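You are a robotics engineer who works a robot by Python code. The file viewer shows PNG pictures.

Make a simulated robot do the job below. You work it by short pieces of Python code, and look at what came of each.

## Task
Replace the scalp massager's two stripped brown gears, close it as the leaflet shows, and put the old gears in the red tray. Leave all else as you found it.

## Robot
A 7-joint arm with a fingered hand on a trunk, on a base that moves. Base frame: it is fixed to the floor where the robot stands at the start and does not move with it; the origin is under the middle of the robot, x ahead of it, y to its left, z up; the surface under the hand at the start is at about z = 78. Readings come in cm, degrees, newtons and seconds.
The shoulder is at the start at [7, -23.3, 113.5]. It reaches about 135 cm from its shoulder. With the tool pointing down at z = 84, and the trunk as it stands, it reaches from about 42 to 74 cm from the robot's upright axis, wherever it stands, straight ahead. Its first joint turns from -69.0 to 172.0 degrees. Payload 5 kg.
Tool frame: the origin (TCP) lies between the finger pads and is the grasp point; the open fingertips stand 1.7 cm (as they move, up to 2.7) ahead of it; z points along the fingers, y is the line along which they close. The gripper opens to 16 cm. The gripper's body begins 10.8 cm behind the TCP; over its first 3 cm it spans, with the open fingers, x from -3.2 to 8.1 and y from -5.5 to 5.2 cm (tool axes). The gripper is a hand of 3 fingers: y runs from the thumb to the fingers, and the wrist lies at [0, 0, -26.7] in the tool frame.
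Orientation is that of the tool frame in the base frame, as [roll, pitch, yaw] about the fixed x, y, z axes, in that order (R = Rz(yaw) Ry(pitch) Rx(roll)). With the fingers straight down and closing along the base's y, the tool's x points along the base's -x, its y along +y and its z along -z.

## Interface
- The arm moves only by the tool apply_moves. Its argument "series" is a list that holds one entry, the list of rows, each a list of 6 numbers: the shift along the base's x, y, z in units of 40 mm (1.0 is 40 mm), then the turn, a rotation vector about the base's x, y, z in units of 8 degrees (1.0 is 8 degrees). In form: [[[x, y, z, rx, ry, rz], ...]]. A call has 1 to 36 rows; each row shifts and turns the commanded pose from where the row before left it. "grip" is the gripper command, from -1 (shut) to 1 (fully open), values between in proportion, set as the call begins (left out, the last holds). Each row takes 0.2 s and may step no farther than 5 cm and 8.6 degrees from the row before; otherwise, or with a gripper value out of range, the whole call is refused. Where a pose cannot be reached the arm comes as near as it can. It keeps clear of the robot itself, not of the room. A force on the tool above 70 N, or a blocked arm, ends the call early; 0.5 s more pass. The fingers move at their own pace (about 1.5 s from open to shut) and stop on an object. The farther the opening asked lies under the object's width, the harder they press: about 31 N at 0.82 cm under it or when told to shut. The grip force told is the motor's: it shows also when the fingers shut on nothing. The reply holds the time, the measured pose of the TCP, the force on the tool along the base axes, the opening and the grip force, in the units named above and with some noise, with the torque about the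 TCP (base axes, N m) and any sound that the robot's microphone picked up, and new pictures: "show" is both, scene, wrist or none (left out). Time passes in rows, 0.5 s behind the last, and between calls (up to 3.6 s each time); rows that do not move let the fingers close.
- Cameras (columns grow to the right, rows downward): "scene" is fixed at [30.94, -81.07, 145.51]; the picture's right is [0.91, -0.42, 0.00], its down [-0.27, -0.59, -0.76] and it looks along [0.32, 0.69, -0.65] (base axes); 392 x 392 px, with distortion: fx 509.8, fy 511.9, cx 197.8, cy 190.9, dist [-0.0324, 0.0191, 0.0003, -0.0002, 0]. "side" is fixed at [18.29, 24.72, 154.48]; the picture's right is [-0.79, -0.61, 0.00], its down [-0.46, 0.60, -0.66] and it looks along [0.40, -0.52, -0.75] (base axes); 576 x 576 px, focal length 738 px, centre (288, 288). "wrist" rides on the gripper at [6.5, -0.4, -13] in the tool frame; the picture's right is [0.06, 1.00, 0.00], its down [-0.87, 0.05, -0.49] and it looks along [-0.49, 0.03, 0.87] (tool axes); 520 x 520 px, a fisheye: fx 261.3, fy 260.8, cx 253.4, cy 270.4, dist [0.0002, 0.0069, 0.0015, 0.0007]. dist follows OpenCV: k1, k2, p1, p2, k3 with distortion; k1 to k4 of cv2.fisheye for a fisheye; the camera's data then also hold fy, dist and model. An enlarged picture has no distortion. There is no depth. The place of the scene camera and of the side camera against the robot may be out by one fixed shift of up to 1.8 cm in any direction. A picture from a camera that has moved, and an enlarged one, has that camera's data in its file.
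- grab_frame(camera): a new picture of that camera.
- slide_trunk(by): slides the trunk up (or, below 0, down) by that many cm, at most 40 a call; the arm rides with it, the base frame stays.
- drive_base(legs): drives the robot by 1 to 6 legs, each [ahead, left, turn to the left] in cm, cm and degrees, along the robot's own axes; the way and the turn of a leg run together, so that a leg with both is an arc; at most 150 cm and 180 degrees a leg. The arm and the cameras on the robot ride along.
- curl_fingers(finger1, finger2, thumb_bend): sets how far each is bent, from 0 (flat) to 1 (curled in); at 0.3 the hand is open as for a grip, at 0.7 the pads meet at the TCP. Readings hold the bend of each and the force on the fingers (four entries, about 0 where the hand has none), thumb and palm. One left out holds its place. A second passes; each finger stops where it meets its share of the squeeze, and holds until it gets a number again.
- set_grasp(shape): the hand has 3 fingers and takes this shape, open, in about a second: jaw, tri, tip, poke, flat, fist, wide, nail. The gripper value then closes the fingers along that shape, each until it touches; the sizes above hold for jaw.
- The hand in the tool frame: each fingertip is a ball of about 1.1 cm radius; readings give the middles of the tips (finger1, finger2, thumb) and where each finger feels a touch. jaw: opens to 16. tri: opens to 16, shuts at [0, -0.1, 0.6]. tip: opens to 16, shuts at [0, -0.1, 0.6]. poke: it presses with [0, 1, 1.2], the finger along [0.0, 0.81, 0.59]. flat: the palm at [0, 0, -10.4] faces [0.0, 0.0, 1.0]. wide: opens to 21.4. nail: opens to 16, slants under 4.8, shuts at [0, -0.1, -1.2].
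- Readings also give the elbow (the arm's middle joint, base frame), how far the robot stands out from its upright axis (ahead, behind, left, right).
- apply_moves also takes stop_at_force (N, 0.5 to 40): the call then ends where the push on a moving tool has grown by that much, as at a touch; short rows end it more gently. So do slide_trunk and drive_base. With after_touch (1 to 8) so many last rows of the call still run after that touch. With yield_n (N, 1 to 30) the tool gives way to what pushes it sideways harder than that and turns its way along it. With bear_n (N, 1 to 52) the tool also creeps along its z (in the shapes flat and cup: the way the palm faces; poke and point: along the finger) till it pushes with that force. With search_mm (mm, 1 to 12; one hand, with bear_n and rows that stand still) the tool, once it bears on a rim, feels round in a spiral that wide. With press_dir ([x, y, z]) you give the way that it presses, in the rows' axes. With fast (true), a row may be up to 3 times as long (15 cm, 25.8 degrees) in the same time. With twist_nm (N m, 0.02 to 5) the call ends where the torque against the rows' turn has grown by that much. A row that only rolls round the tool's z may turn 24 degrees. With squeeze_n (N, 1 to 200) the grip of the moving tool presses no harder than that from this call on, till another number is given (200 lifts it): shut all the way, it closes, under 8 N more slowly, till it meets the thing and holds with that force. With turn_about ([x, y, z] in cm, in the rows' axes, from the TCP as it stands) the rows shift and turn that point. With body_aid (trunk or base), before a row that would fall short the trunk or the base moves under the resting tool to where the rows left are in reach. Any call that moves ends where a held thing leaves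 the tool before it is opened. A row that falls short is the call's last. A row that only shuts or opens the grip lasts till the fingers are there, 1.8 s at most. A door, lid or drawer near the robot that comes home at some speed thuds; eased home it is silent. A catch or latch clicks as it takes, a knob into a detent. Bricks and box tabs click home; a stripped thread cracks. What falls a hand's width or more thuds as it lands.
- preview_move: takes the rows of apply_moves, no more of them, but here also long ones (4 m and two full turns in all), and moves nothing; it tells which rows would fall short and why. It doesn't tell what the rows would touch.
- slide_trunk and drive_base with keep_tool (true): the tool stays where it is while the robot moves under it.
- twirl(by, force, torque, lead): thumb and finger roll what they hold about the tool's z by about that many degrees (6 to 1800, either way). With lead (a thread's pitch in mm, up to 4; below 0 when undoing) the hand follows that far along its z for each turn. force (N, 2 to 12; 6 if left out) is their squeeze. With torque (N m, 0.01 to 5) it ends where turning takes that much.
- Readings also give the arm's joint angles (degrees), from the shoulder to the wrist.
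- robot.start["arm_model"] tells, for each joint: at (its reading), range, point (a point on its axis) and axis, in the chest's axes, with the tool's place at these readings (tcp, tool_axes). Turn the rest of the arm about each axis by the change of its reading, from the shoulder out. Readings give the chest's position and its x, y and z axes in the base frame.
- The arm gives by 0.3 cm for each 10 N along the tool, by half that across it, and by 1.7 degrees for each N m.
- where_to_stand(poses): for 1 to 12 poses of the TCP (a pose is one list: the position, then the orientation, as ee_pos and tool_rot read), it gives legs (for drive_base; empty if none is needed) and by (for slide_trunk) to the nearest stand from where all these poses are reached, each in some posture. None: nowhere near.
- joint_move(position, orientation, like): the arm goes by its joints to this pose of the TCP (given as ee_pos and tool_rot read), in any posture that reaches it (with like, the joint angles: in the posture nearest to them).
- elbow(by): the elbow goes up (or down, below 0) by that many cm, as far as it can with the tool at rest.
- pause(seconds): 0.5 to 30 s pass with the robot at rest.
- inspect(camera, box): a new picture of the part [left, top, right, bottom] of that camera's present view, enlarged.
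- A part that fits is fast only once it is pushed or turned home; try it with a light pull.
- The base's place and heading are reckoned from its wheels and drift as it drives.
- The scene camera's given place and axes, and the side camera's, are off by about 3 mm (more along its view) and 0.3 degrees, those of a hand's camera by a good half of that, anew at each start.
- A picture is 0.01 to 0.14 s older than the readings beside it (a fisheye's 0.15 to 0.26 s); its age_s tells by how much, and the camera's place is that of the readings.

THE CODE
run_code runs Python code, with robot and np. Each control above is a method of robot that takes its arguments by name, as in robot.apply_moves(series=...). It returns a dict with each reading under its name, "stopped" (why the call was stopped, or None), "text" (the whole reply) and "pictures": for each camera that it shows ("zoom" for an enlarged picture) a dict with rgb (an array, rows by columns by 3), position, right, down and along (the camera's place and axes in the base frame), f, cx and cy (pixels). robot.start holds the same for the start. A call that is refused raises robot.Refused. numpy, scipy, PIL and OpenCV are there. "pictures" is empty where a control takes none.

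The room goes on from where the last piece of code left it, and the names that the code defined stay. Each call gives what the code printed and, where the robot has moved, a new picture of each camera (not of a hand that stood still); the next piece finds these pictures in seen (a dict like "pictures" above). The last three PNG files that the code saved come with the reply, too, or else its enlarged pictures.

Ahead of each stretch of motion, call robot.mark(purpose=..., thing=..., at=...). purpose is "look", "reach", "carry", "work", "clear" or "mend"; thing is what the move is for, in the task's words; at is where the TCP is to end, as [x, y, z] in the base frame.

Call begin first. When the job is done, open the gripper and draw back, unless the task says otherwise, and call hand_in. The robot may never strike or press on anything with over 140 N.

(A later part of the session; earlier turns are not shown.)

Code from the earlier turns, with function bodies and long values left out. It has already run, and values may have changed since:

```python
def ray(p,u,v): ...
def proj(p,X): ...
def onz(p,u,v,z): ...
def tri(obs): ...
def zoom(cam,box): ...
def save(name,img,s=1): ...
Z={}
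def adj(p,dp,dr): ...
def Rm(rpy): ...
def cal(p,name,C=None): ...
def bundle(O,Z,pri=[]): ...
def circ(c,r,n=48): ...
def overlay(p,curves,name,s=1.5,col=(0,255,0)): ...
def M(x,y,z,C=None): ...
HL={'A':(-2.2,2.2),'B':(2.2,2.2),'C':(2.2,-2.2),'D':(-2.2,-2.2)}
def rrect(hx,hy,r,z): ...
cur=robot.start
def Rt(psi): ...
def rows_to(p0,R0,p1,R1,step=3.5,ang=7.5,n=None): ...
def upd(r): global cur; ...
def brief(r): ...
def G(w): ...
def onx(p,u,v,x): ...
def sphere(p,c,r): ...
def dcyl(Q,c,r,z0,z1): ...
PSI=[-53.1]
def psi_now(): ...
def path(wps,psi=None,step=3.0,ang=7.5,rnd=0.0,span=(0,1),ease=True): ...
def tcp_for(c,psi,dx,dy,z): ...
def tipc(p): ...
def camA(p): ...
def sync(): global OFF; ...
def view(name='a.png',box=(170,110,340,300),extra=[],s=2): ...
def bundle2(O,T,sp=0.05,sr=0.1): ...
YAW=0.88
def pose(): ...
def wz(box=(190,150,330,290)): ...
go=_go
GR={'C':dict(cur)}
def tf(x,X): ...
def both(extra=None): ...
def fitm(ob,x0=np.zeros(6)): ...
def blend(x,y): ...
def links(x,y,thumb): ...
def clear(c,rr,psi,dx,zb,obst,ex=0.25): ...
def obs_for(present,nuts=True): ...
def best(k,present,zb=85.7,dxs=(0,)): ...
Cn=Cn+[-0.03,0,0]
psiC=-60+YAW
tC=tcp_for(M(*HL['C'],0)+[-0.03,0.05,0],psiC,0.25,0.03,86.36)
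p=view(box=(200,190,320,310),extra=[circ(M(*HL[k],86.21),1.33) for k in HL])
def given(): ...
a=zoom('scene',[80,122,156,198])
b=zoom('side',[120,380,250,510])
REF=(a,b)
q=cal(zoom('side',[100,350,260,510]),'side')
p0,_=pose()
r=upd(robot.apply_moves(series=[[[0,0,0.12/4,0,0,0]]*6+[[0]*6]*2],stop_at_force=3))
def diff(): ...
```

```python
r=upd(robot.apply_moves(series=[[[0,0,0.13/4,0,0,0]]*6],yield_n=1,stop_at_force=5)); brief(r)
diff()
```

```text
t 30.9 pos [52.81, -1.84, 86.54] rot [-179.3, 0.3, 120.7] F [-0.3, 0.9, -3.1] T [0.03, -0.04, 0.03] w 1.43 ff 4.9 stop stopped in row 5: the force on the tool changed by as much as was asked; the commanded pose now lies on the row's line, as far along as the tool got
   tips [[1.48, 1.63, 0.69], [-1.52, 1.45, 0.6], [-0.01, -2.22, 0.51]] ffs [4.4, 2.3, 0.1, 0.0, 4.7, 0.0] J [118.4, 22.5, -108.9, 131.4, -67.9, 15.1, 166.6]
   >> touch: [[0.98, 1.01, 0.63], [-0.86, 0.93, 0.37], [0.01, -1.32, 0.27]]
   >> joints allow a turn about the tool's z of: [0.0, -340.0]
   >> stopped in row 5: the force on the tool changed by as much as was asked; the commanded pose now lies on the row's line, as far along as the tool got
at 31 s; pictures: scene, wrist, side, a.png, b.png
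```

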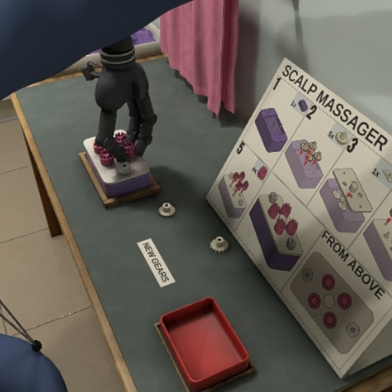

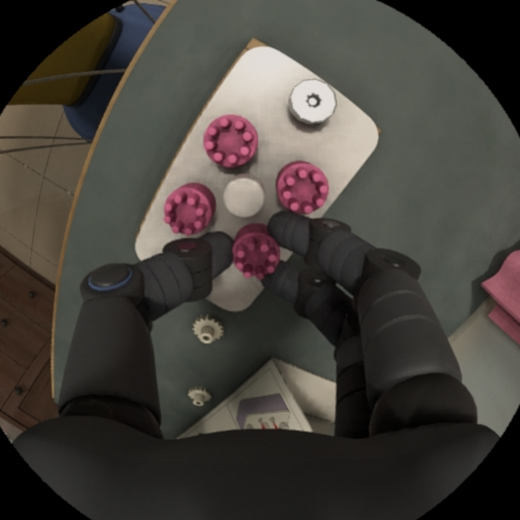

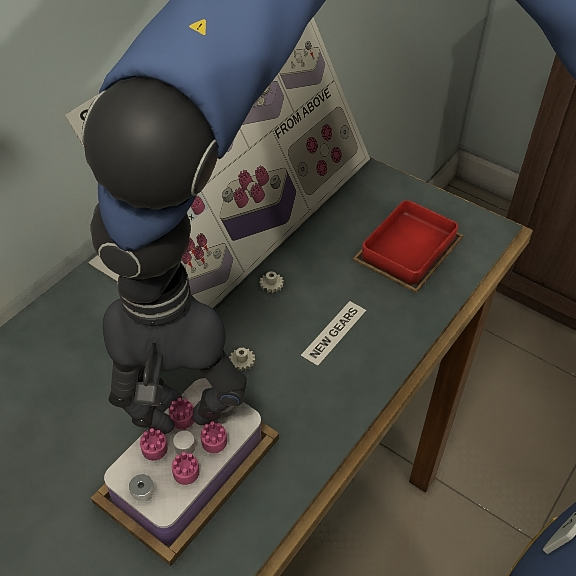

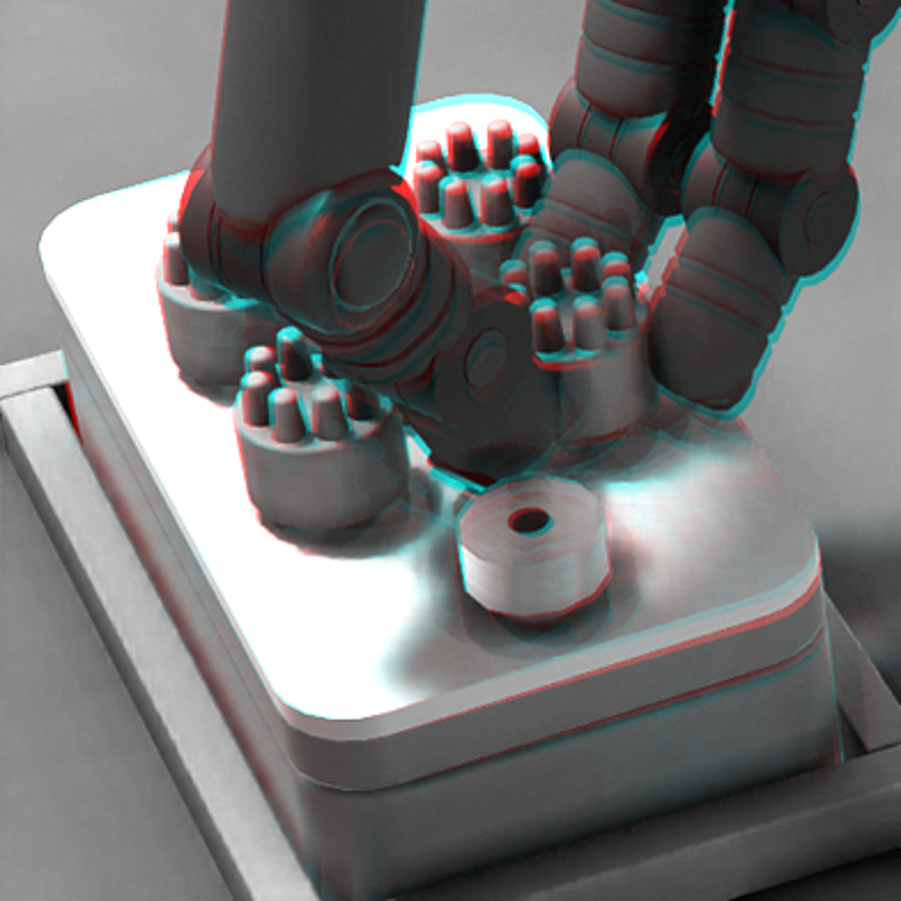

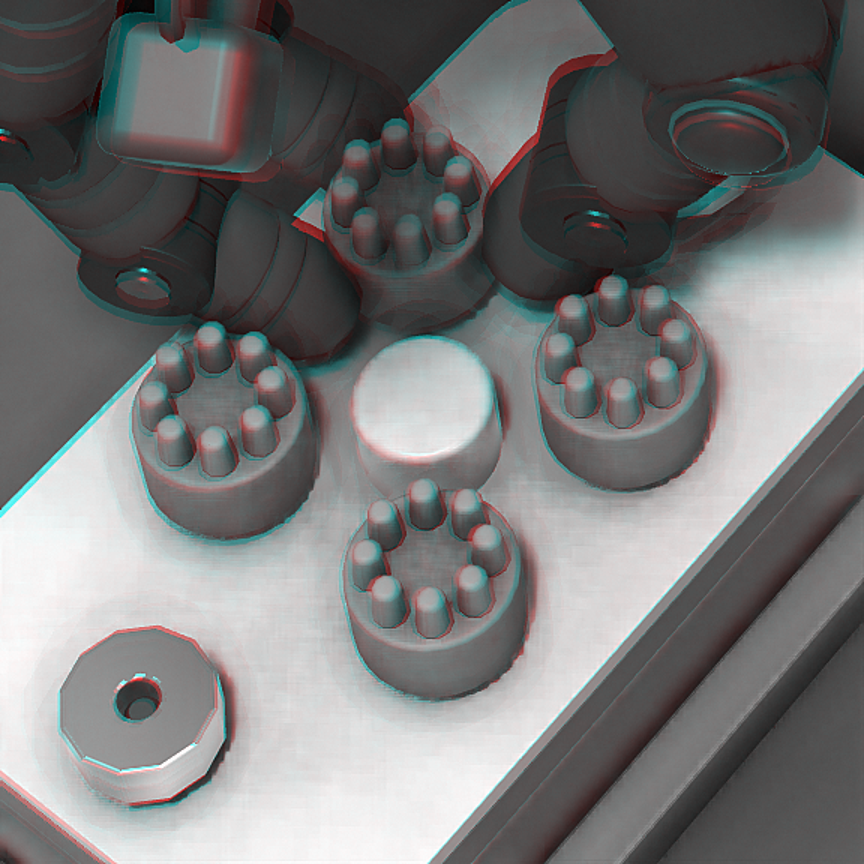

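```python
seq=[(0.5,-1.2),(0.5,-1.2),(0.5,-1.0),(-1.5,0),(-1.5,0),(-1.2,0.5),(0,1.6),(0,1.6),(0.6,1.4),(1.6,0),(1.2,-0.6),(-0.7,-1.1)]
rows=[[0,0,0.03/4,a/8,b/8,0] for a,b in seq]+[[0]*6]*2
r=upd(robot.apply_moves(series=[rows],turn_about=[0,0.1,-1.0])); brief(r)
diff()
```

```text
t 34.1 pos [52.77, -1.84, 87.07] rot [-179.4, 0.3, 121.1] F [-1.5, 1.9, -3.7] T [0.0, 0.0, -0.03] w 1.42 ff 5.0 stop None
   tips [[1.47, 1.71, 0.63], [-1.52, 1.45, 0.6], [-0.01, -2.22, 0.51]] ffs [4.9, 2.2, 0.0, 0.0, 5.0, 0.0] J [118.6, 22.6, -108.8, 131.4, -67.9, 15.4, 166.3]
   >> mean force: [-1.46, 1.57, -5.59]
   >> touch: [[1.05, 1.02, 0.58], [-0.74, 0.78, 0.45], [0.02, -1.3, 0.36]]
   >> joints allow a turn about the tool's z of: [0.0, -340.0]
at 34 s; pictures: scene, wrist, side, a.png, b.png
```

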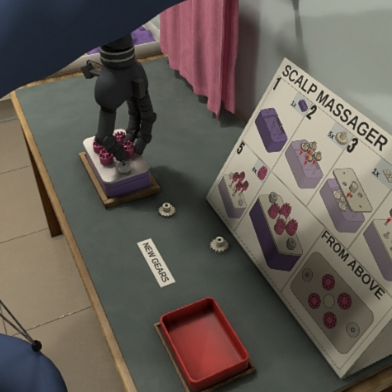

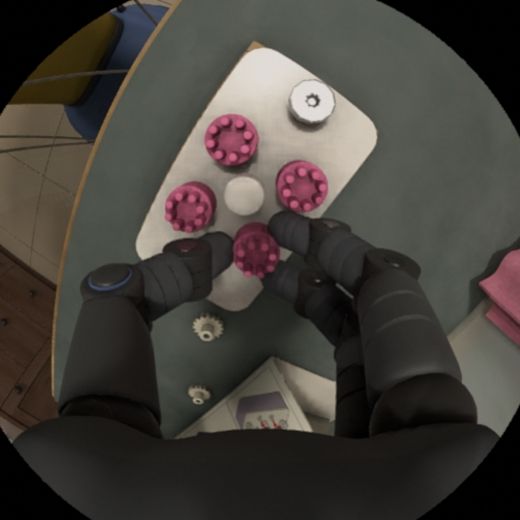

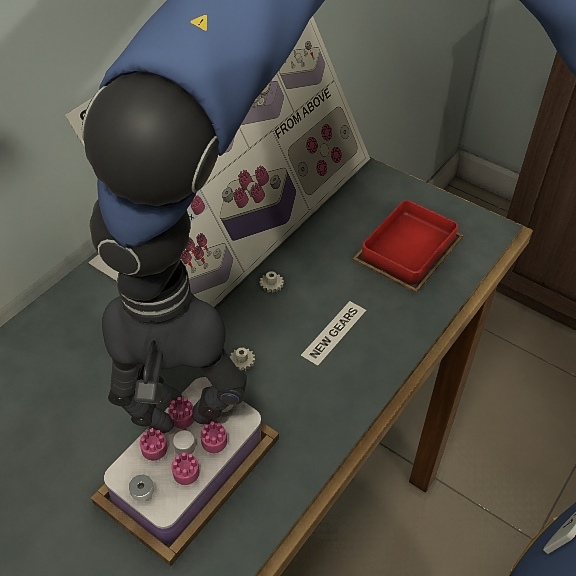

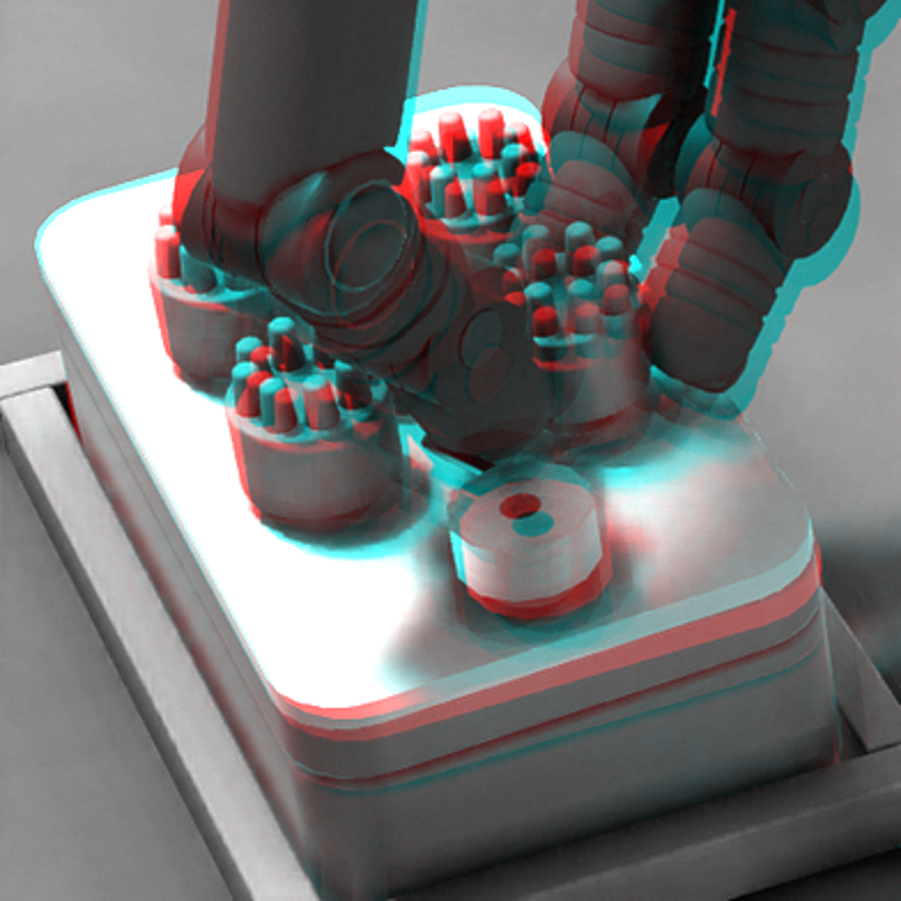

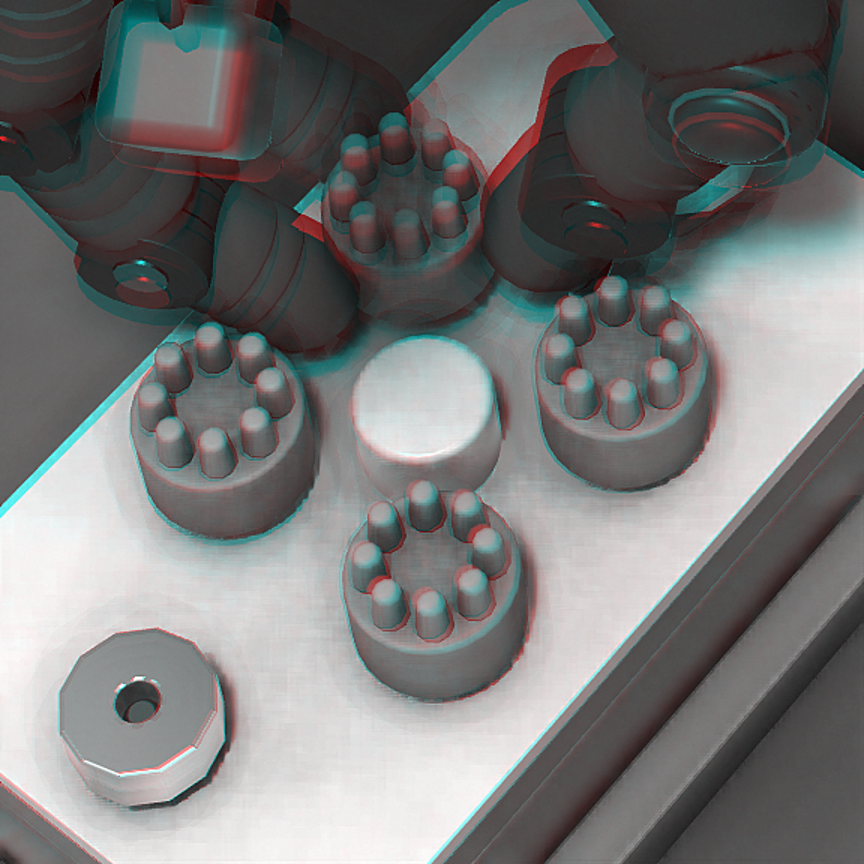

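```python
robot.mark(purpose='mend',thing='scalp massager',at=[52.9,-1.84,86.35])
rows=[[0.04/4,-0.005/4,-0.24/4,0,0,0]]*3+[[0]*6]*4
r=upd(robot.apply_moves(series=[rows],squeeze_n=2.5)); brief(r)
diff()
```

```text
t 35.5 pos [52.97, -1.85, 86.44] rot [-179.5, 0.2, 121.1] F [1.0, 2.7, 3.3] T [0.06, -0.01, 0.01] w 1.47 ff 2.7 stop None
   tips [[1.47, 1.71, 0.63], [-1.52, 1.45, 0.6], [-0.01, -2.22, 0.51]] ffs [4.5, 1.6, 0.0, 0.0, 2.9, 0.0] J [118.1, 22.7, -109.1, 131.2, -67.8, 14.7, 166.0]
   >> mean force: [1.07, 2.16, 3.26]
   >> touch: [[0.92, 1.06, 0.66], [-0.76, 0.95, 0.41], [-0.03, -1.2, 0.29]]
   >> joints allow a turn about the tool's z of: [0.0, -340.0]
at 36 s; pictures: scene, wrist, side, a.png, b.png
```

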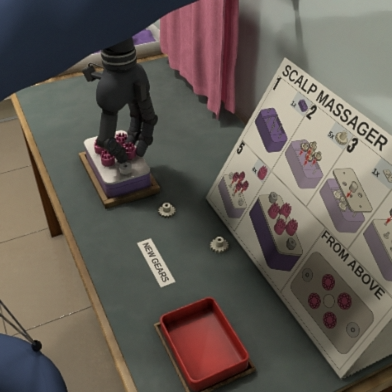

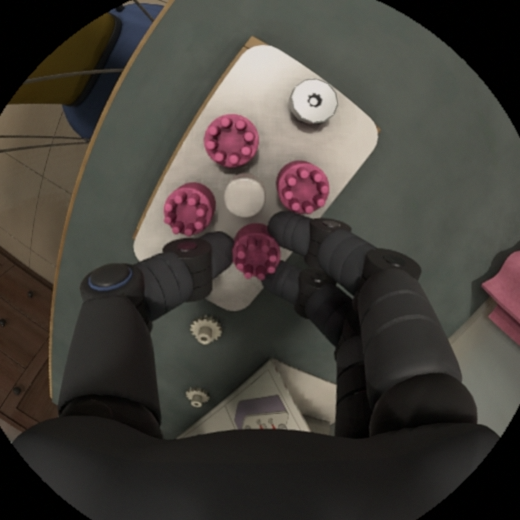

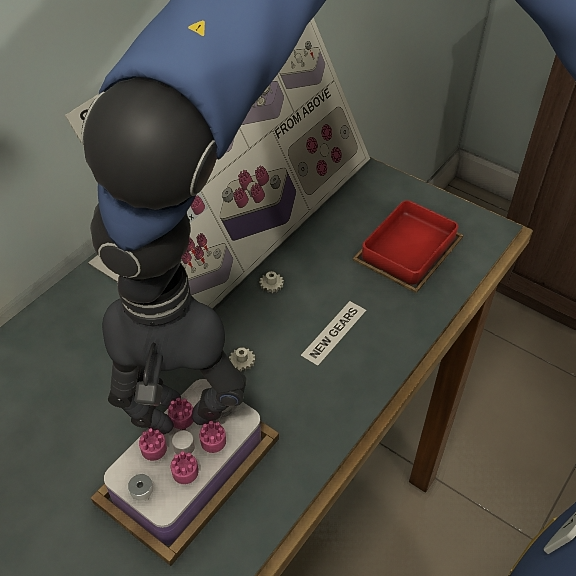

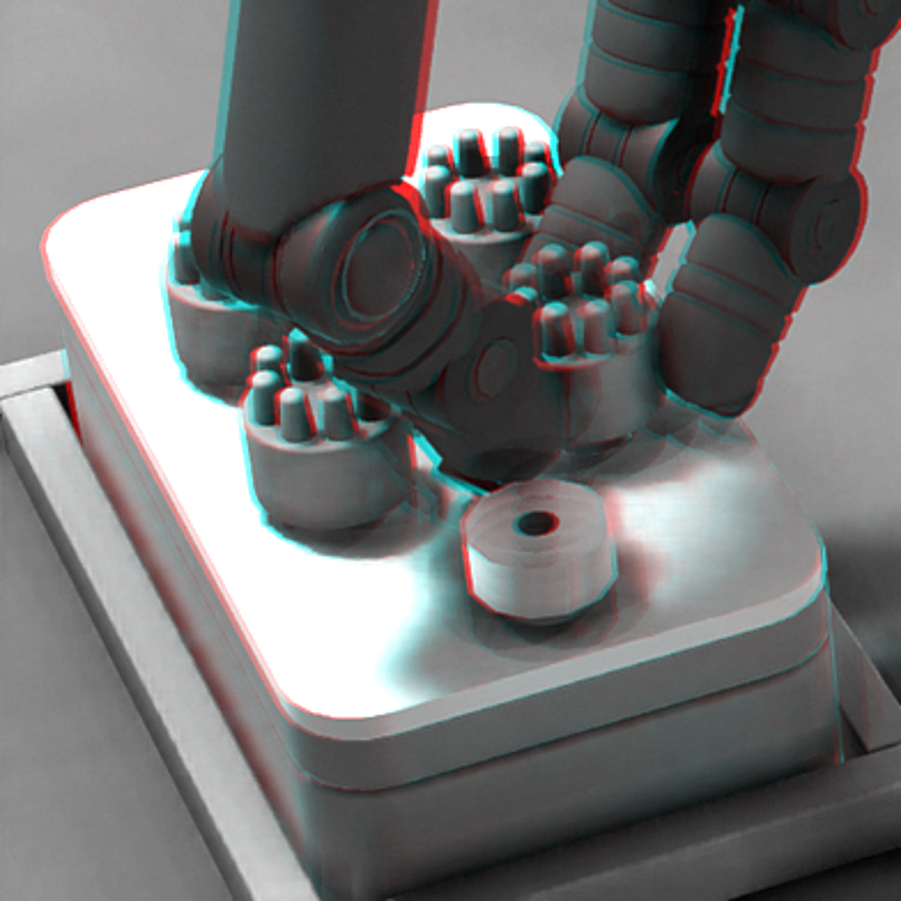

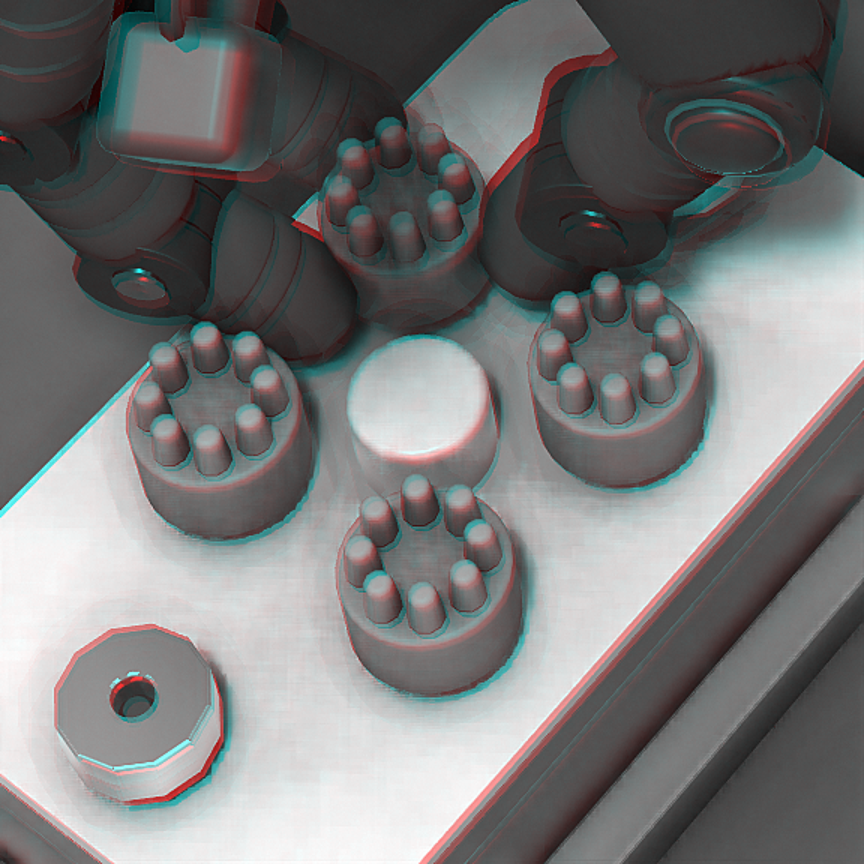

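```python
robot.mark(purpose='work',thing='massage head',at=[53.0,-1.78,89.4])
rows=[[0.008/4,0.022/4,0.075/4,0,0,0]]*4+[[0]*6]*4
r=upd(robot.apply_moves(series=[rows])); brief(r)
REF=(zoom('scene',[80,122,156,198]),zoom('side',[120,380,250,510]))
save('a.png',blend(Z['scene_m']['rgb'],REF[0]['rgb']),2.3)
```

```text
t 37.2 pos [52.95, -1.87, 86.54] rot [-179.4, 0.3, 121.1] F [0.0, -1.1, -3.6] T [-0.01, 0.03, 0.03] w 1.43 ff 2.8 stop None
   tips [[1.47, 1.71, 0.63], [-1.52, 1.45, 0.6], [-0.01, -2.22, 0.51]] ffs [2.7, 1.8, 0.0, 0.1, 3.5, 0.0] J [118.2, 22.5, -108.9, 131.1, -68.0, 15.0, 166.1]
   >> mean force: [-0.31, -1.19, -3.07]
   >> touch: [[0.91, 1.0, 0.56], [-0.91, 1.0, 0.43], [0.06, -1.29, 0.25]]
   >> joints allow a turn about the tool's z of: [0.0, -340.0]
at 37 s; pictures: scene, wrist, side, a.png
```

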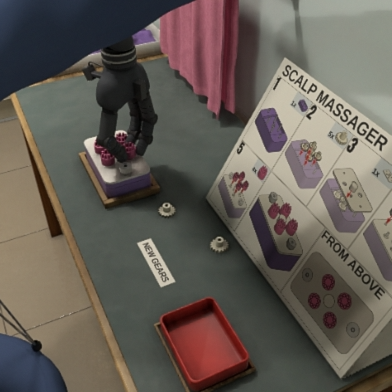

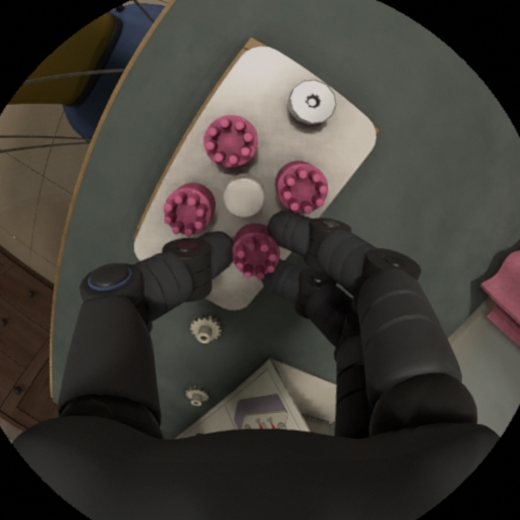

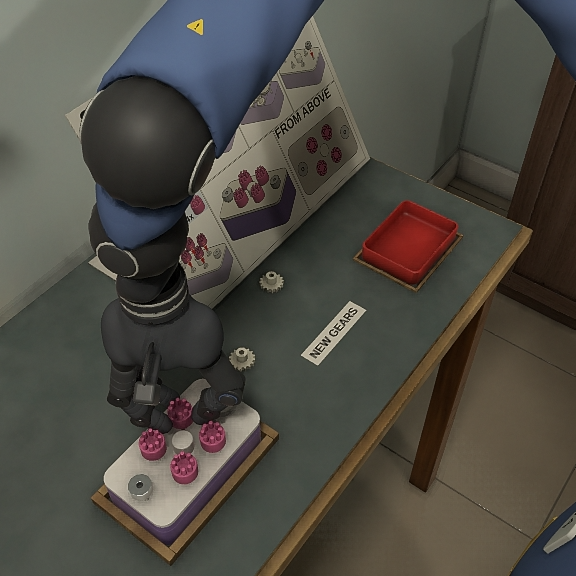

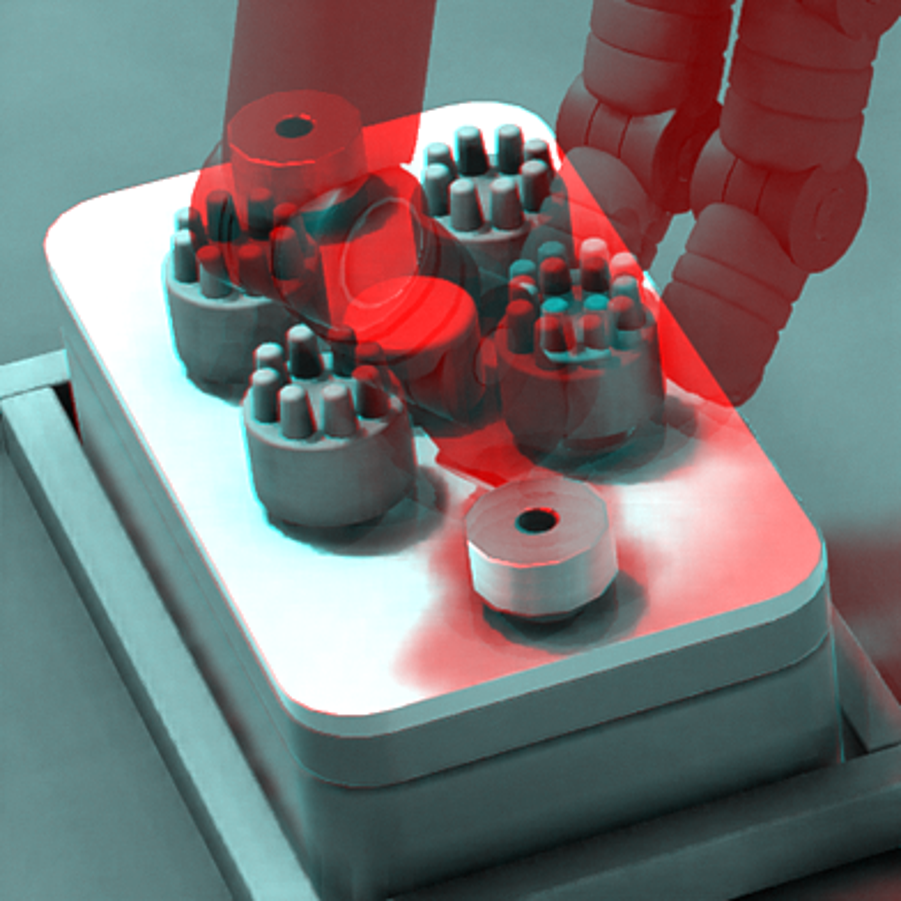

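```python
def wig(n,dz,at=2.5,tw=3.0):
    A=[np.zeros(3)]
    for i in range(n):
        d=np.radians(90*(i//2)+45*(i//4)); s=1 if i%2==0 else -1
        A+= [np.array([s*at*np.cos(d),s*at*np.sin(d),s*tw])]*2
    A+=[np.zeros(3)]
    return [[0,0,dz/4]+list((A[i+1]-A[i])/8) for i in range(len(A)-1)]
r=upd(robot.apply_moves(series=[wig(8,0.015)+[[0]*6]*3],turn_about=[0,0.1,-1.0])); brief(r)
diff()
```

```text
t 41.4 pos [53.0, -1.83, 86.89] rot [-179.2, 0.3, 120.9] F [1.6, -0.1, -1.8] T [-0.02, -0.02, -0.02] w 1.44 ff 2.7 stop None
   tips [[1.51, 1.57, 0.69], [-1.52, 1.49, 0.74], [0.02, -2.32, 0.55]] ffs [2.8, 1.9, 0.1, 0.0, 2.9, 0.0] J [118.5, 22.5, -108.7, 131.1, -68.1, 15.5, 166.2]
   >> mean force: [0.81, 0.1, -1.39]
   >> touch: [[0.98, 1.0, 0.49], [-0.98, 0.9, 0.42], [0.04, -1.35, 0.24]]
   >> joints allow a turn about the tool's z of: [0.0, -340.0]
at 41 s; pictures: scene, wrist, side, a.png, b.png
```

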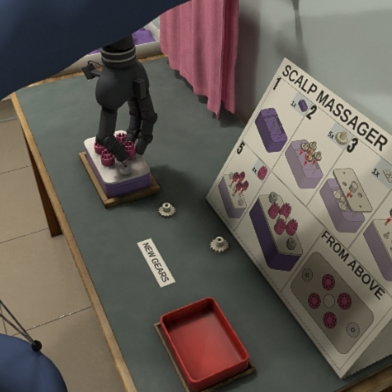

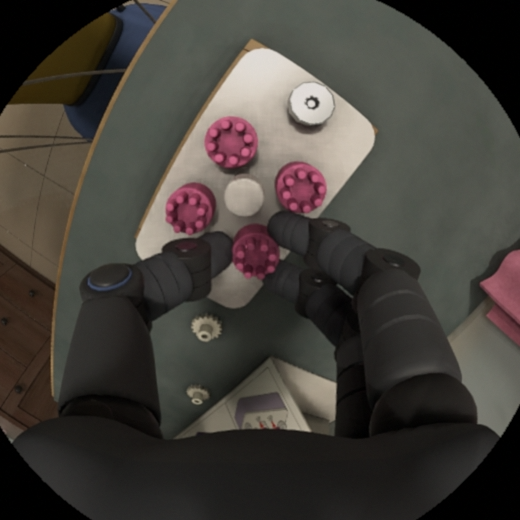

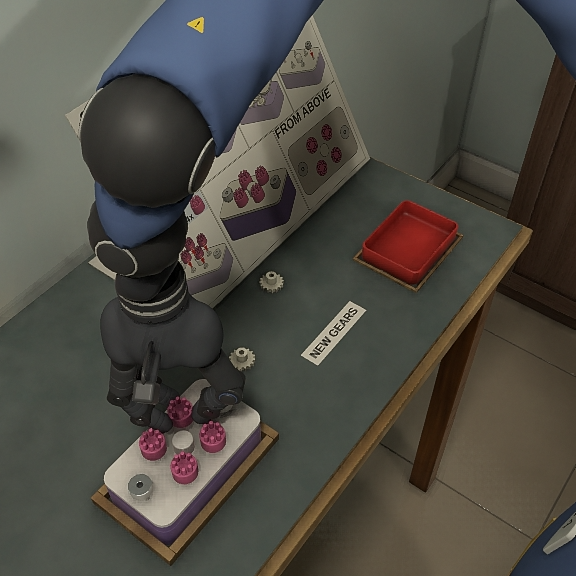

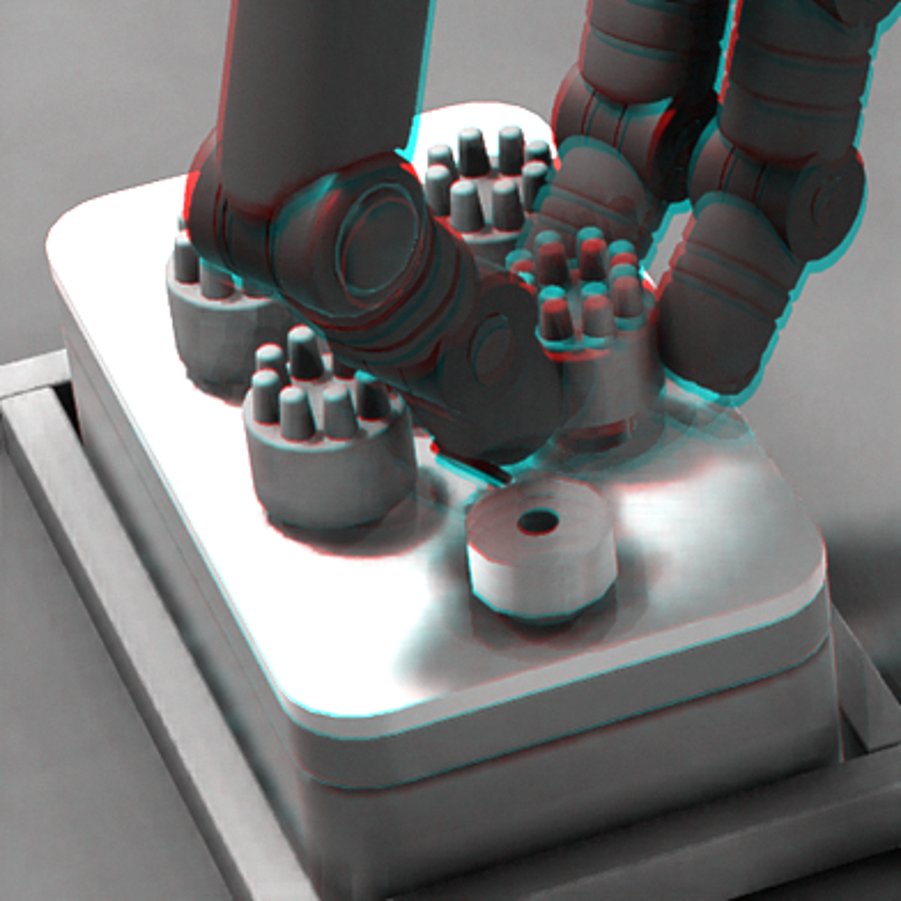

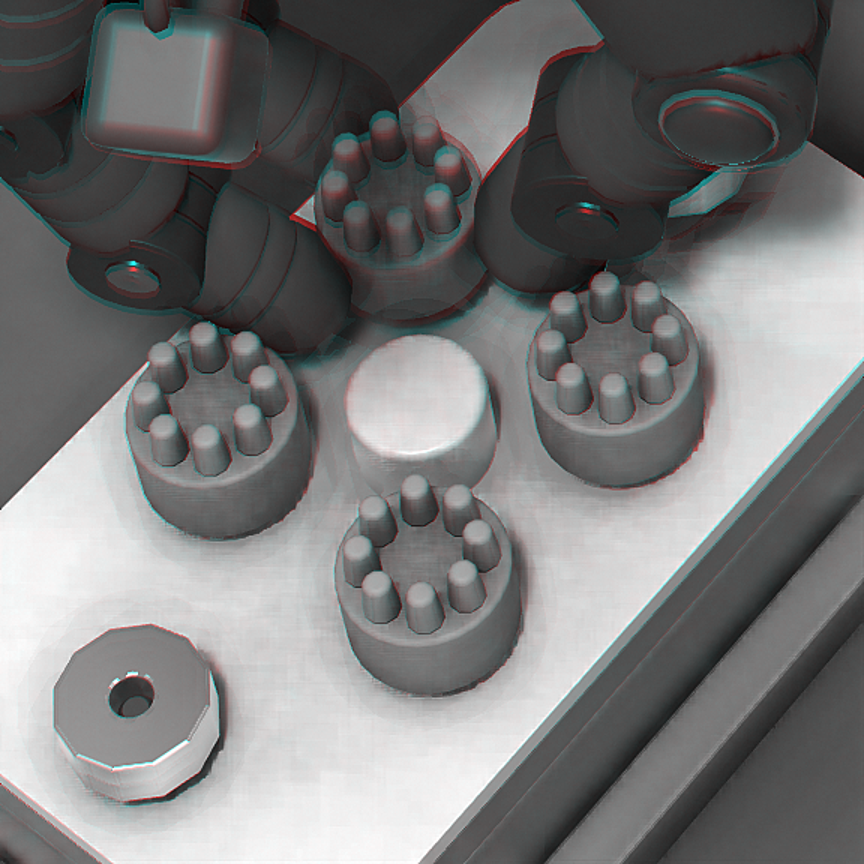

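```python
r=upd(robot.apply_moves(series=[wig(10,0.04)+[[0]*6]*2],turn_about=[0,0.1,-1.2])); brief(r)
diff()
```

```text
t 46.2 pos [53.02, -1.76, 87.78] rot [-179.7, 0.3, 121.4] F [0.0, 0.2, -0.4] T [-0.03, -0.02, 0.0] w 1.42 ff 3.0 stop None
   tips [[1.51, 1.57, 0.69], [-1.58, 1.5, 0.52], [0.02, -2.32, 0.55]] ffs [2.6, 1.9, 0.1, 0.1, 3.1, 0.0] J [119.0, 22.8, -108.1, 131.3, -68.4, 15.9, 165.6]
   >> mean force: [-0.07, 0.16, 0.05]
   >> touch: [[1.04, 0.84, 0.48], [-0.91, 0.87, 0.37], [0.04, -1.26, 0.21]]
   >> joints allow a turn about the tool's z of: [0.0, -340.0]
   >> heard: pop
at 46 s; pictures: scene, wrist, side, a.png, b.png
```

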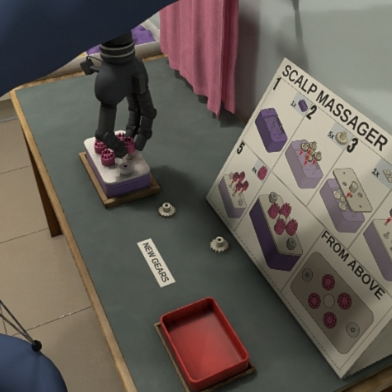

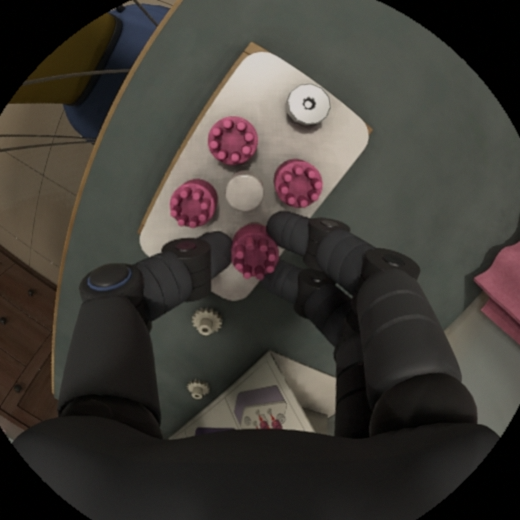

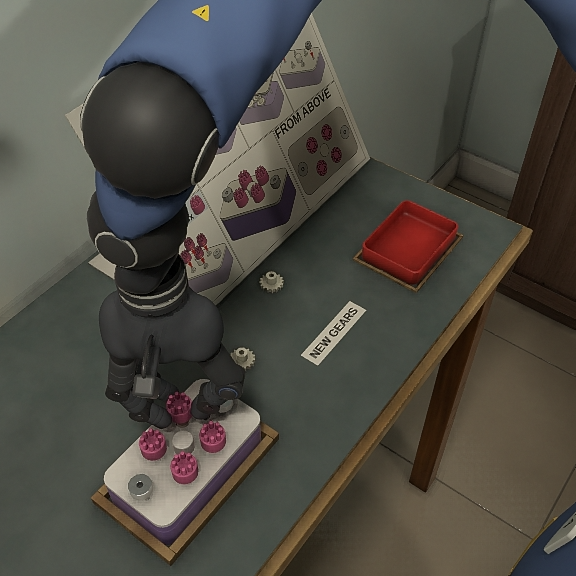

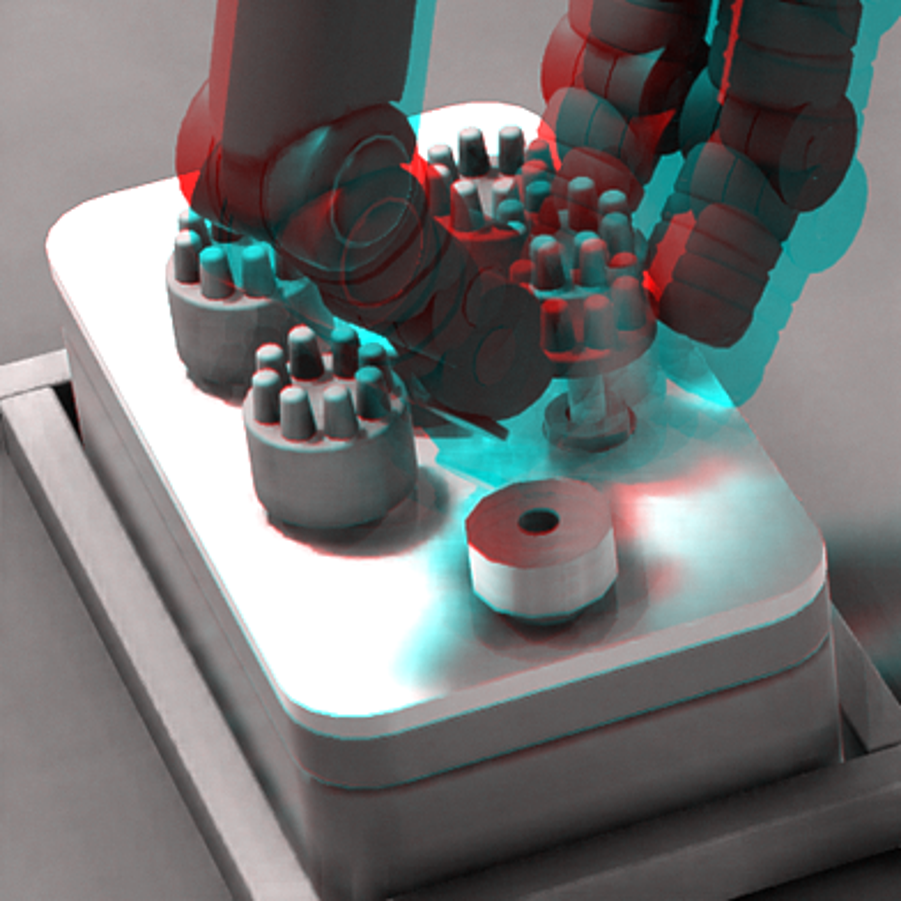

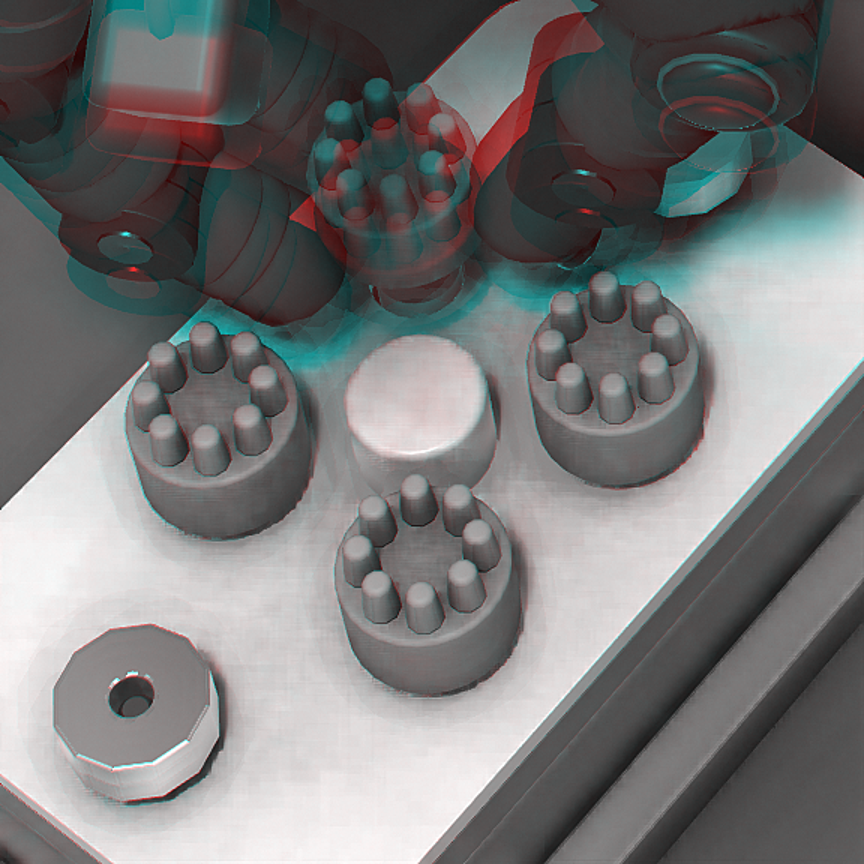

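```python
ZT=79.2
SPOT={'C':(63.0,-6.0),'D':(63.0,1.5),'A':(63.0,9.0),'B':(63.0,16.5)}
def setdown(xy,psi,dx,zc,thing,up=90.2,dy=0.0,f=2.5,lift=True):
    p0,_=pose(); t=tcp_for(xy,psi,dx,dy,zc)
    robot.mark(purpose='carry',thing=thing,at=list(t))
    r=go([[p0[0],p0[1],up+0.8],[t[0],t[1],up+0.8],t+[0,0,0.9]],psi,step=2.6,ang=8.2,rnd=2.0,span=(0.13,0.92))
    if r['stopped']: return r
    return go([t+[0,0,-0.35]],psi,step=0.25,ease=False,stop_at_force=f)
PSI[0]=-59
r=setdown(SPOT['C'],0,0.1,ZT+1.8,'massage head')
q=cal(zoom('side',[120,380,250,510]),'side');save('a.png',q['rgb'],1.5)
p=view('b.png',box=(200,190,320,310))
```

```text
t 49.2 pos [63.23, -5.9, 81.84] rot [-179.8, 0.0, 180.0] F [0.1, -0.6, 0.4] T [0.02, 0.03, 0.03] w 1.42 ff 3.0 stop None
   tips [[1.51, 1.57, 0.69], [-1.58, 1.5, 0.52], [0.02, -2.32, 0.55]] ffs [2.5, 2.0, 0.0, 0.0, 3.0, 0.1] J [117.0, 24.8, -118.4, 120.6, -64.4, 12.7, 92.7]
   >> touch: [[1.01, 0.91, 0.48], [-0.84, 0.92, 0.39], [0.09, -1.3, 0.29]]
   >> joints allow a turn about the tool's z of: [80.0, -270.0]
   err [ 0.13  0.1  -0.06] 0.0
t 50.7 pos [63.02, -6.24, 81.12] rot [179.8, 0.2, 179.9] F [1.0, 0.8, 0.3] T [0.0, -0.01, 0.02] w 1.5 ff 2.4 stop stopped in row 5: the force on the tool changed by as much as was asked; the commanded pose now lies on the row's line, as far along as the tool got
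   tips [[1.51, 1.57, 0.69], [-1.58, 1.5, 0.52], [0.02, -2.32, 0.55]] ffs [2.6, 2.2, 0.1, 0.1, 3.7, 0.1] J [116.3, 25.3, -118.4, 120.9, -64.0, 11.8, 92.5]
   >> touch: [[1.12, 1.05, 0.73], [-0.9, 0.86, 0.4], [-0.02, -1.52, 0.63]]
   >> joints allow a turn about the tool's z of: [80.0, -270.0]
   >> stopped in row 5: the force on the tool changed by as much as was asked; the commanded pose now lies on the row's line, as far along as the tool got
   err [-0.08 -0.24  0.47] -0.1
at 51 s; pictures: scene, wrist, side, a.png, b.png
```

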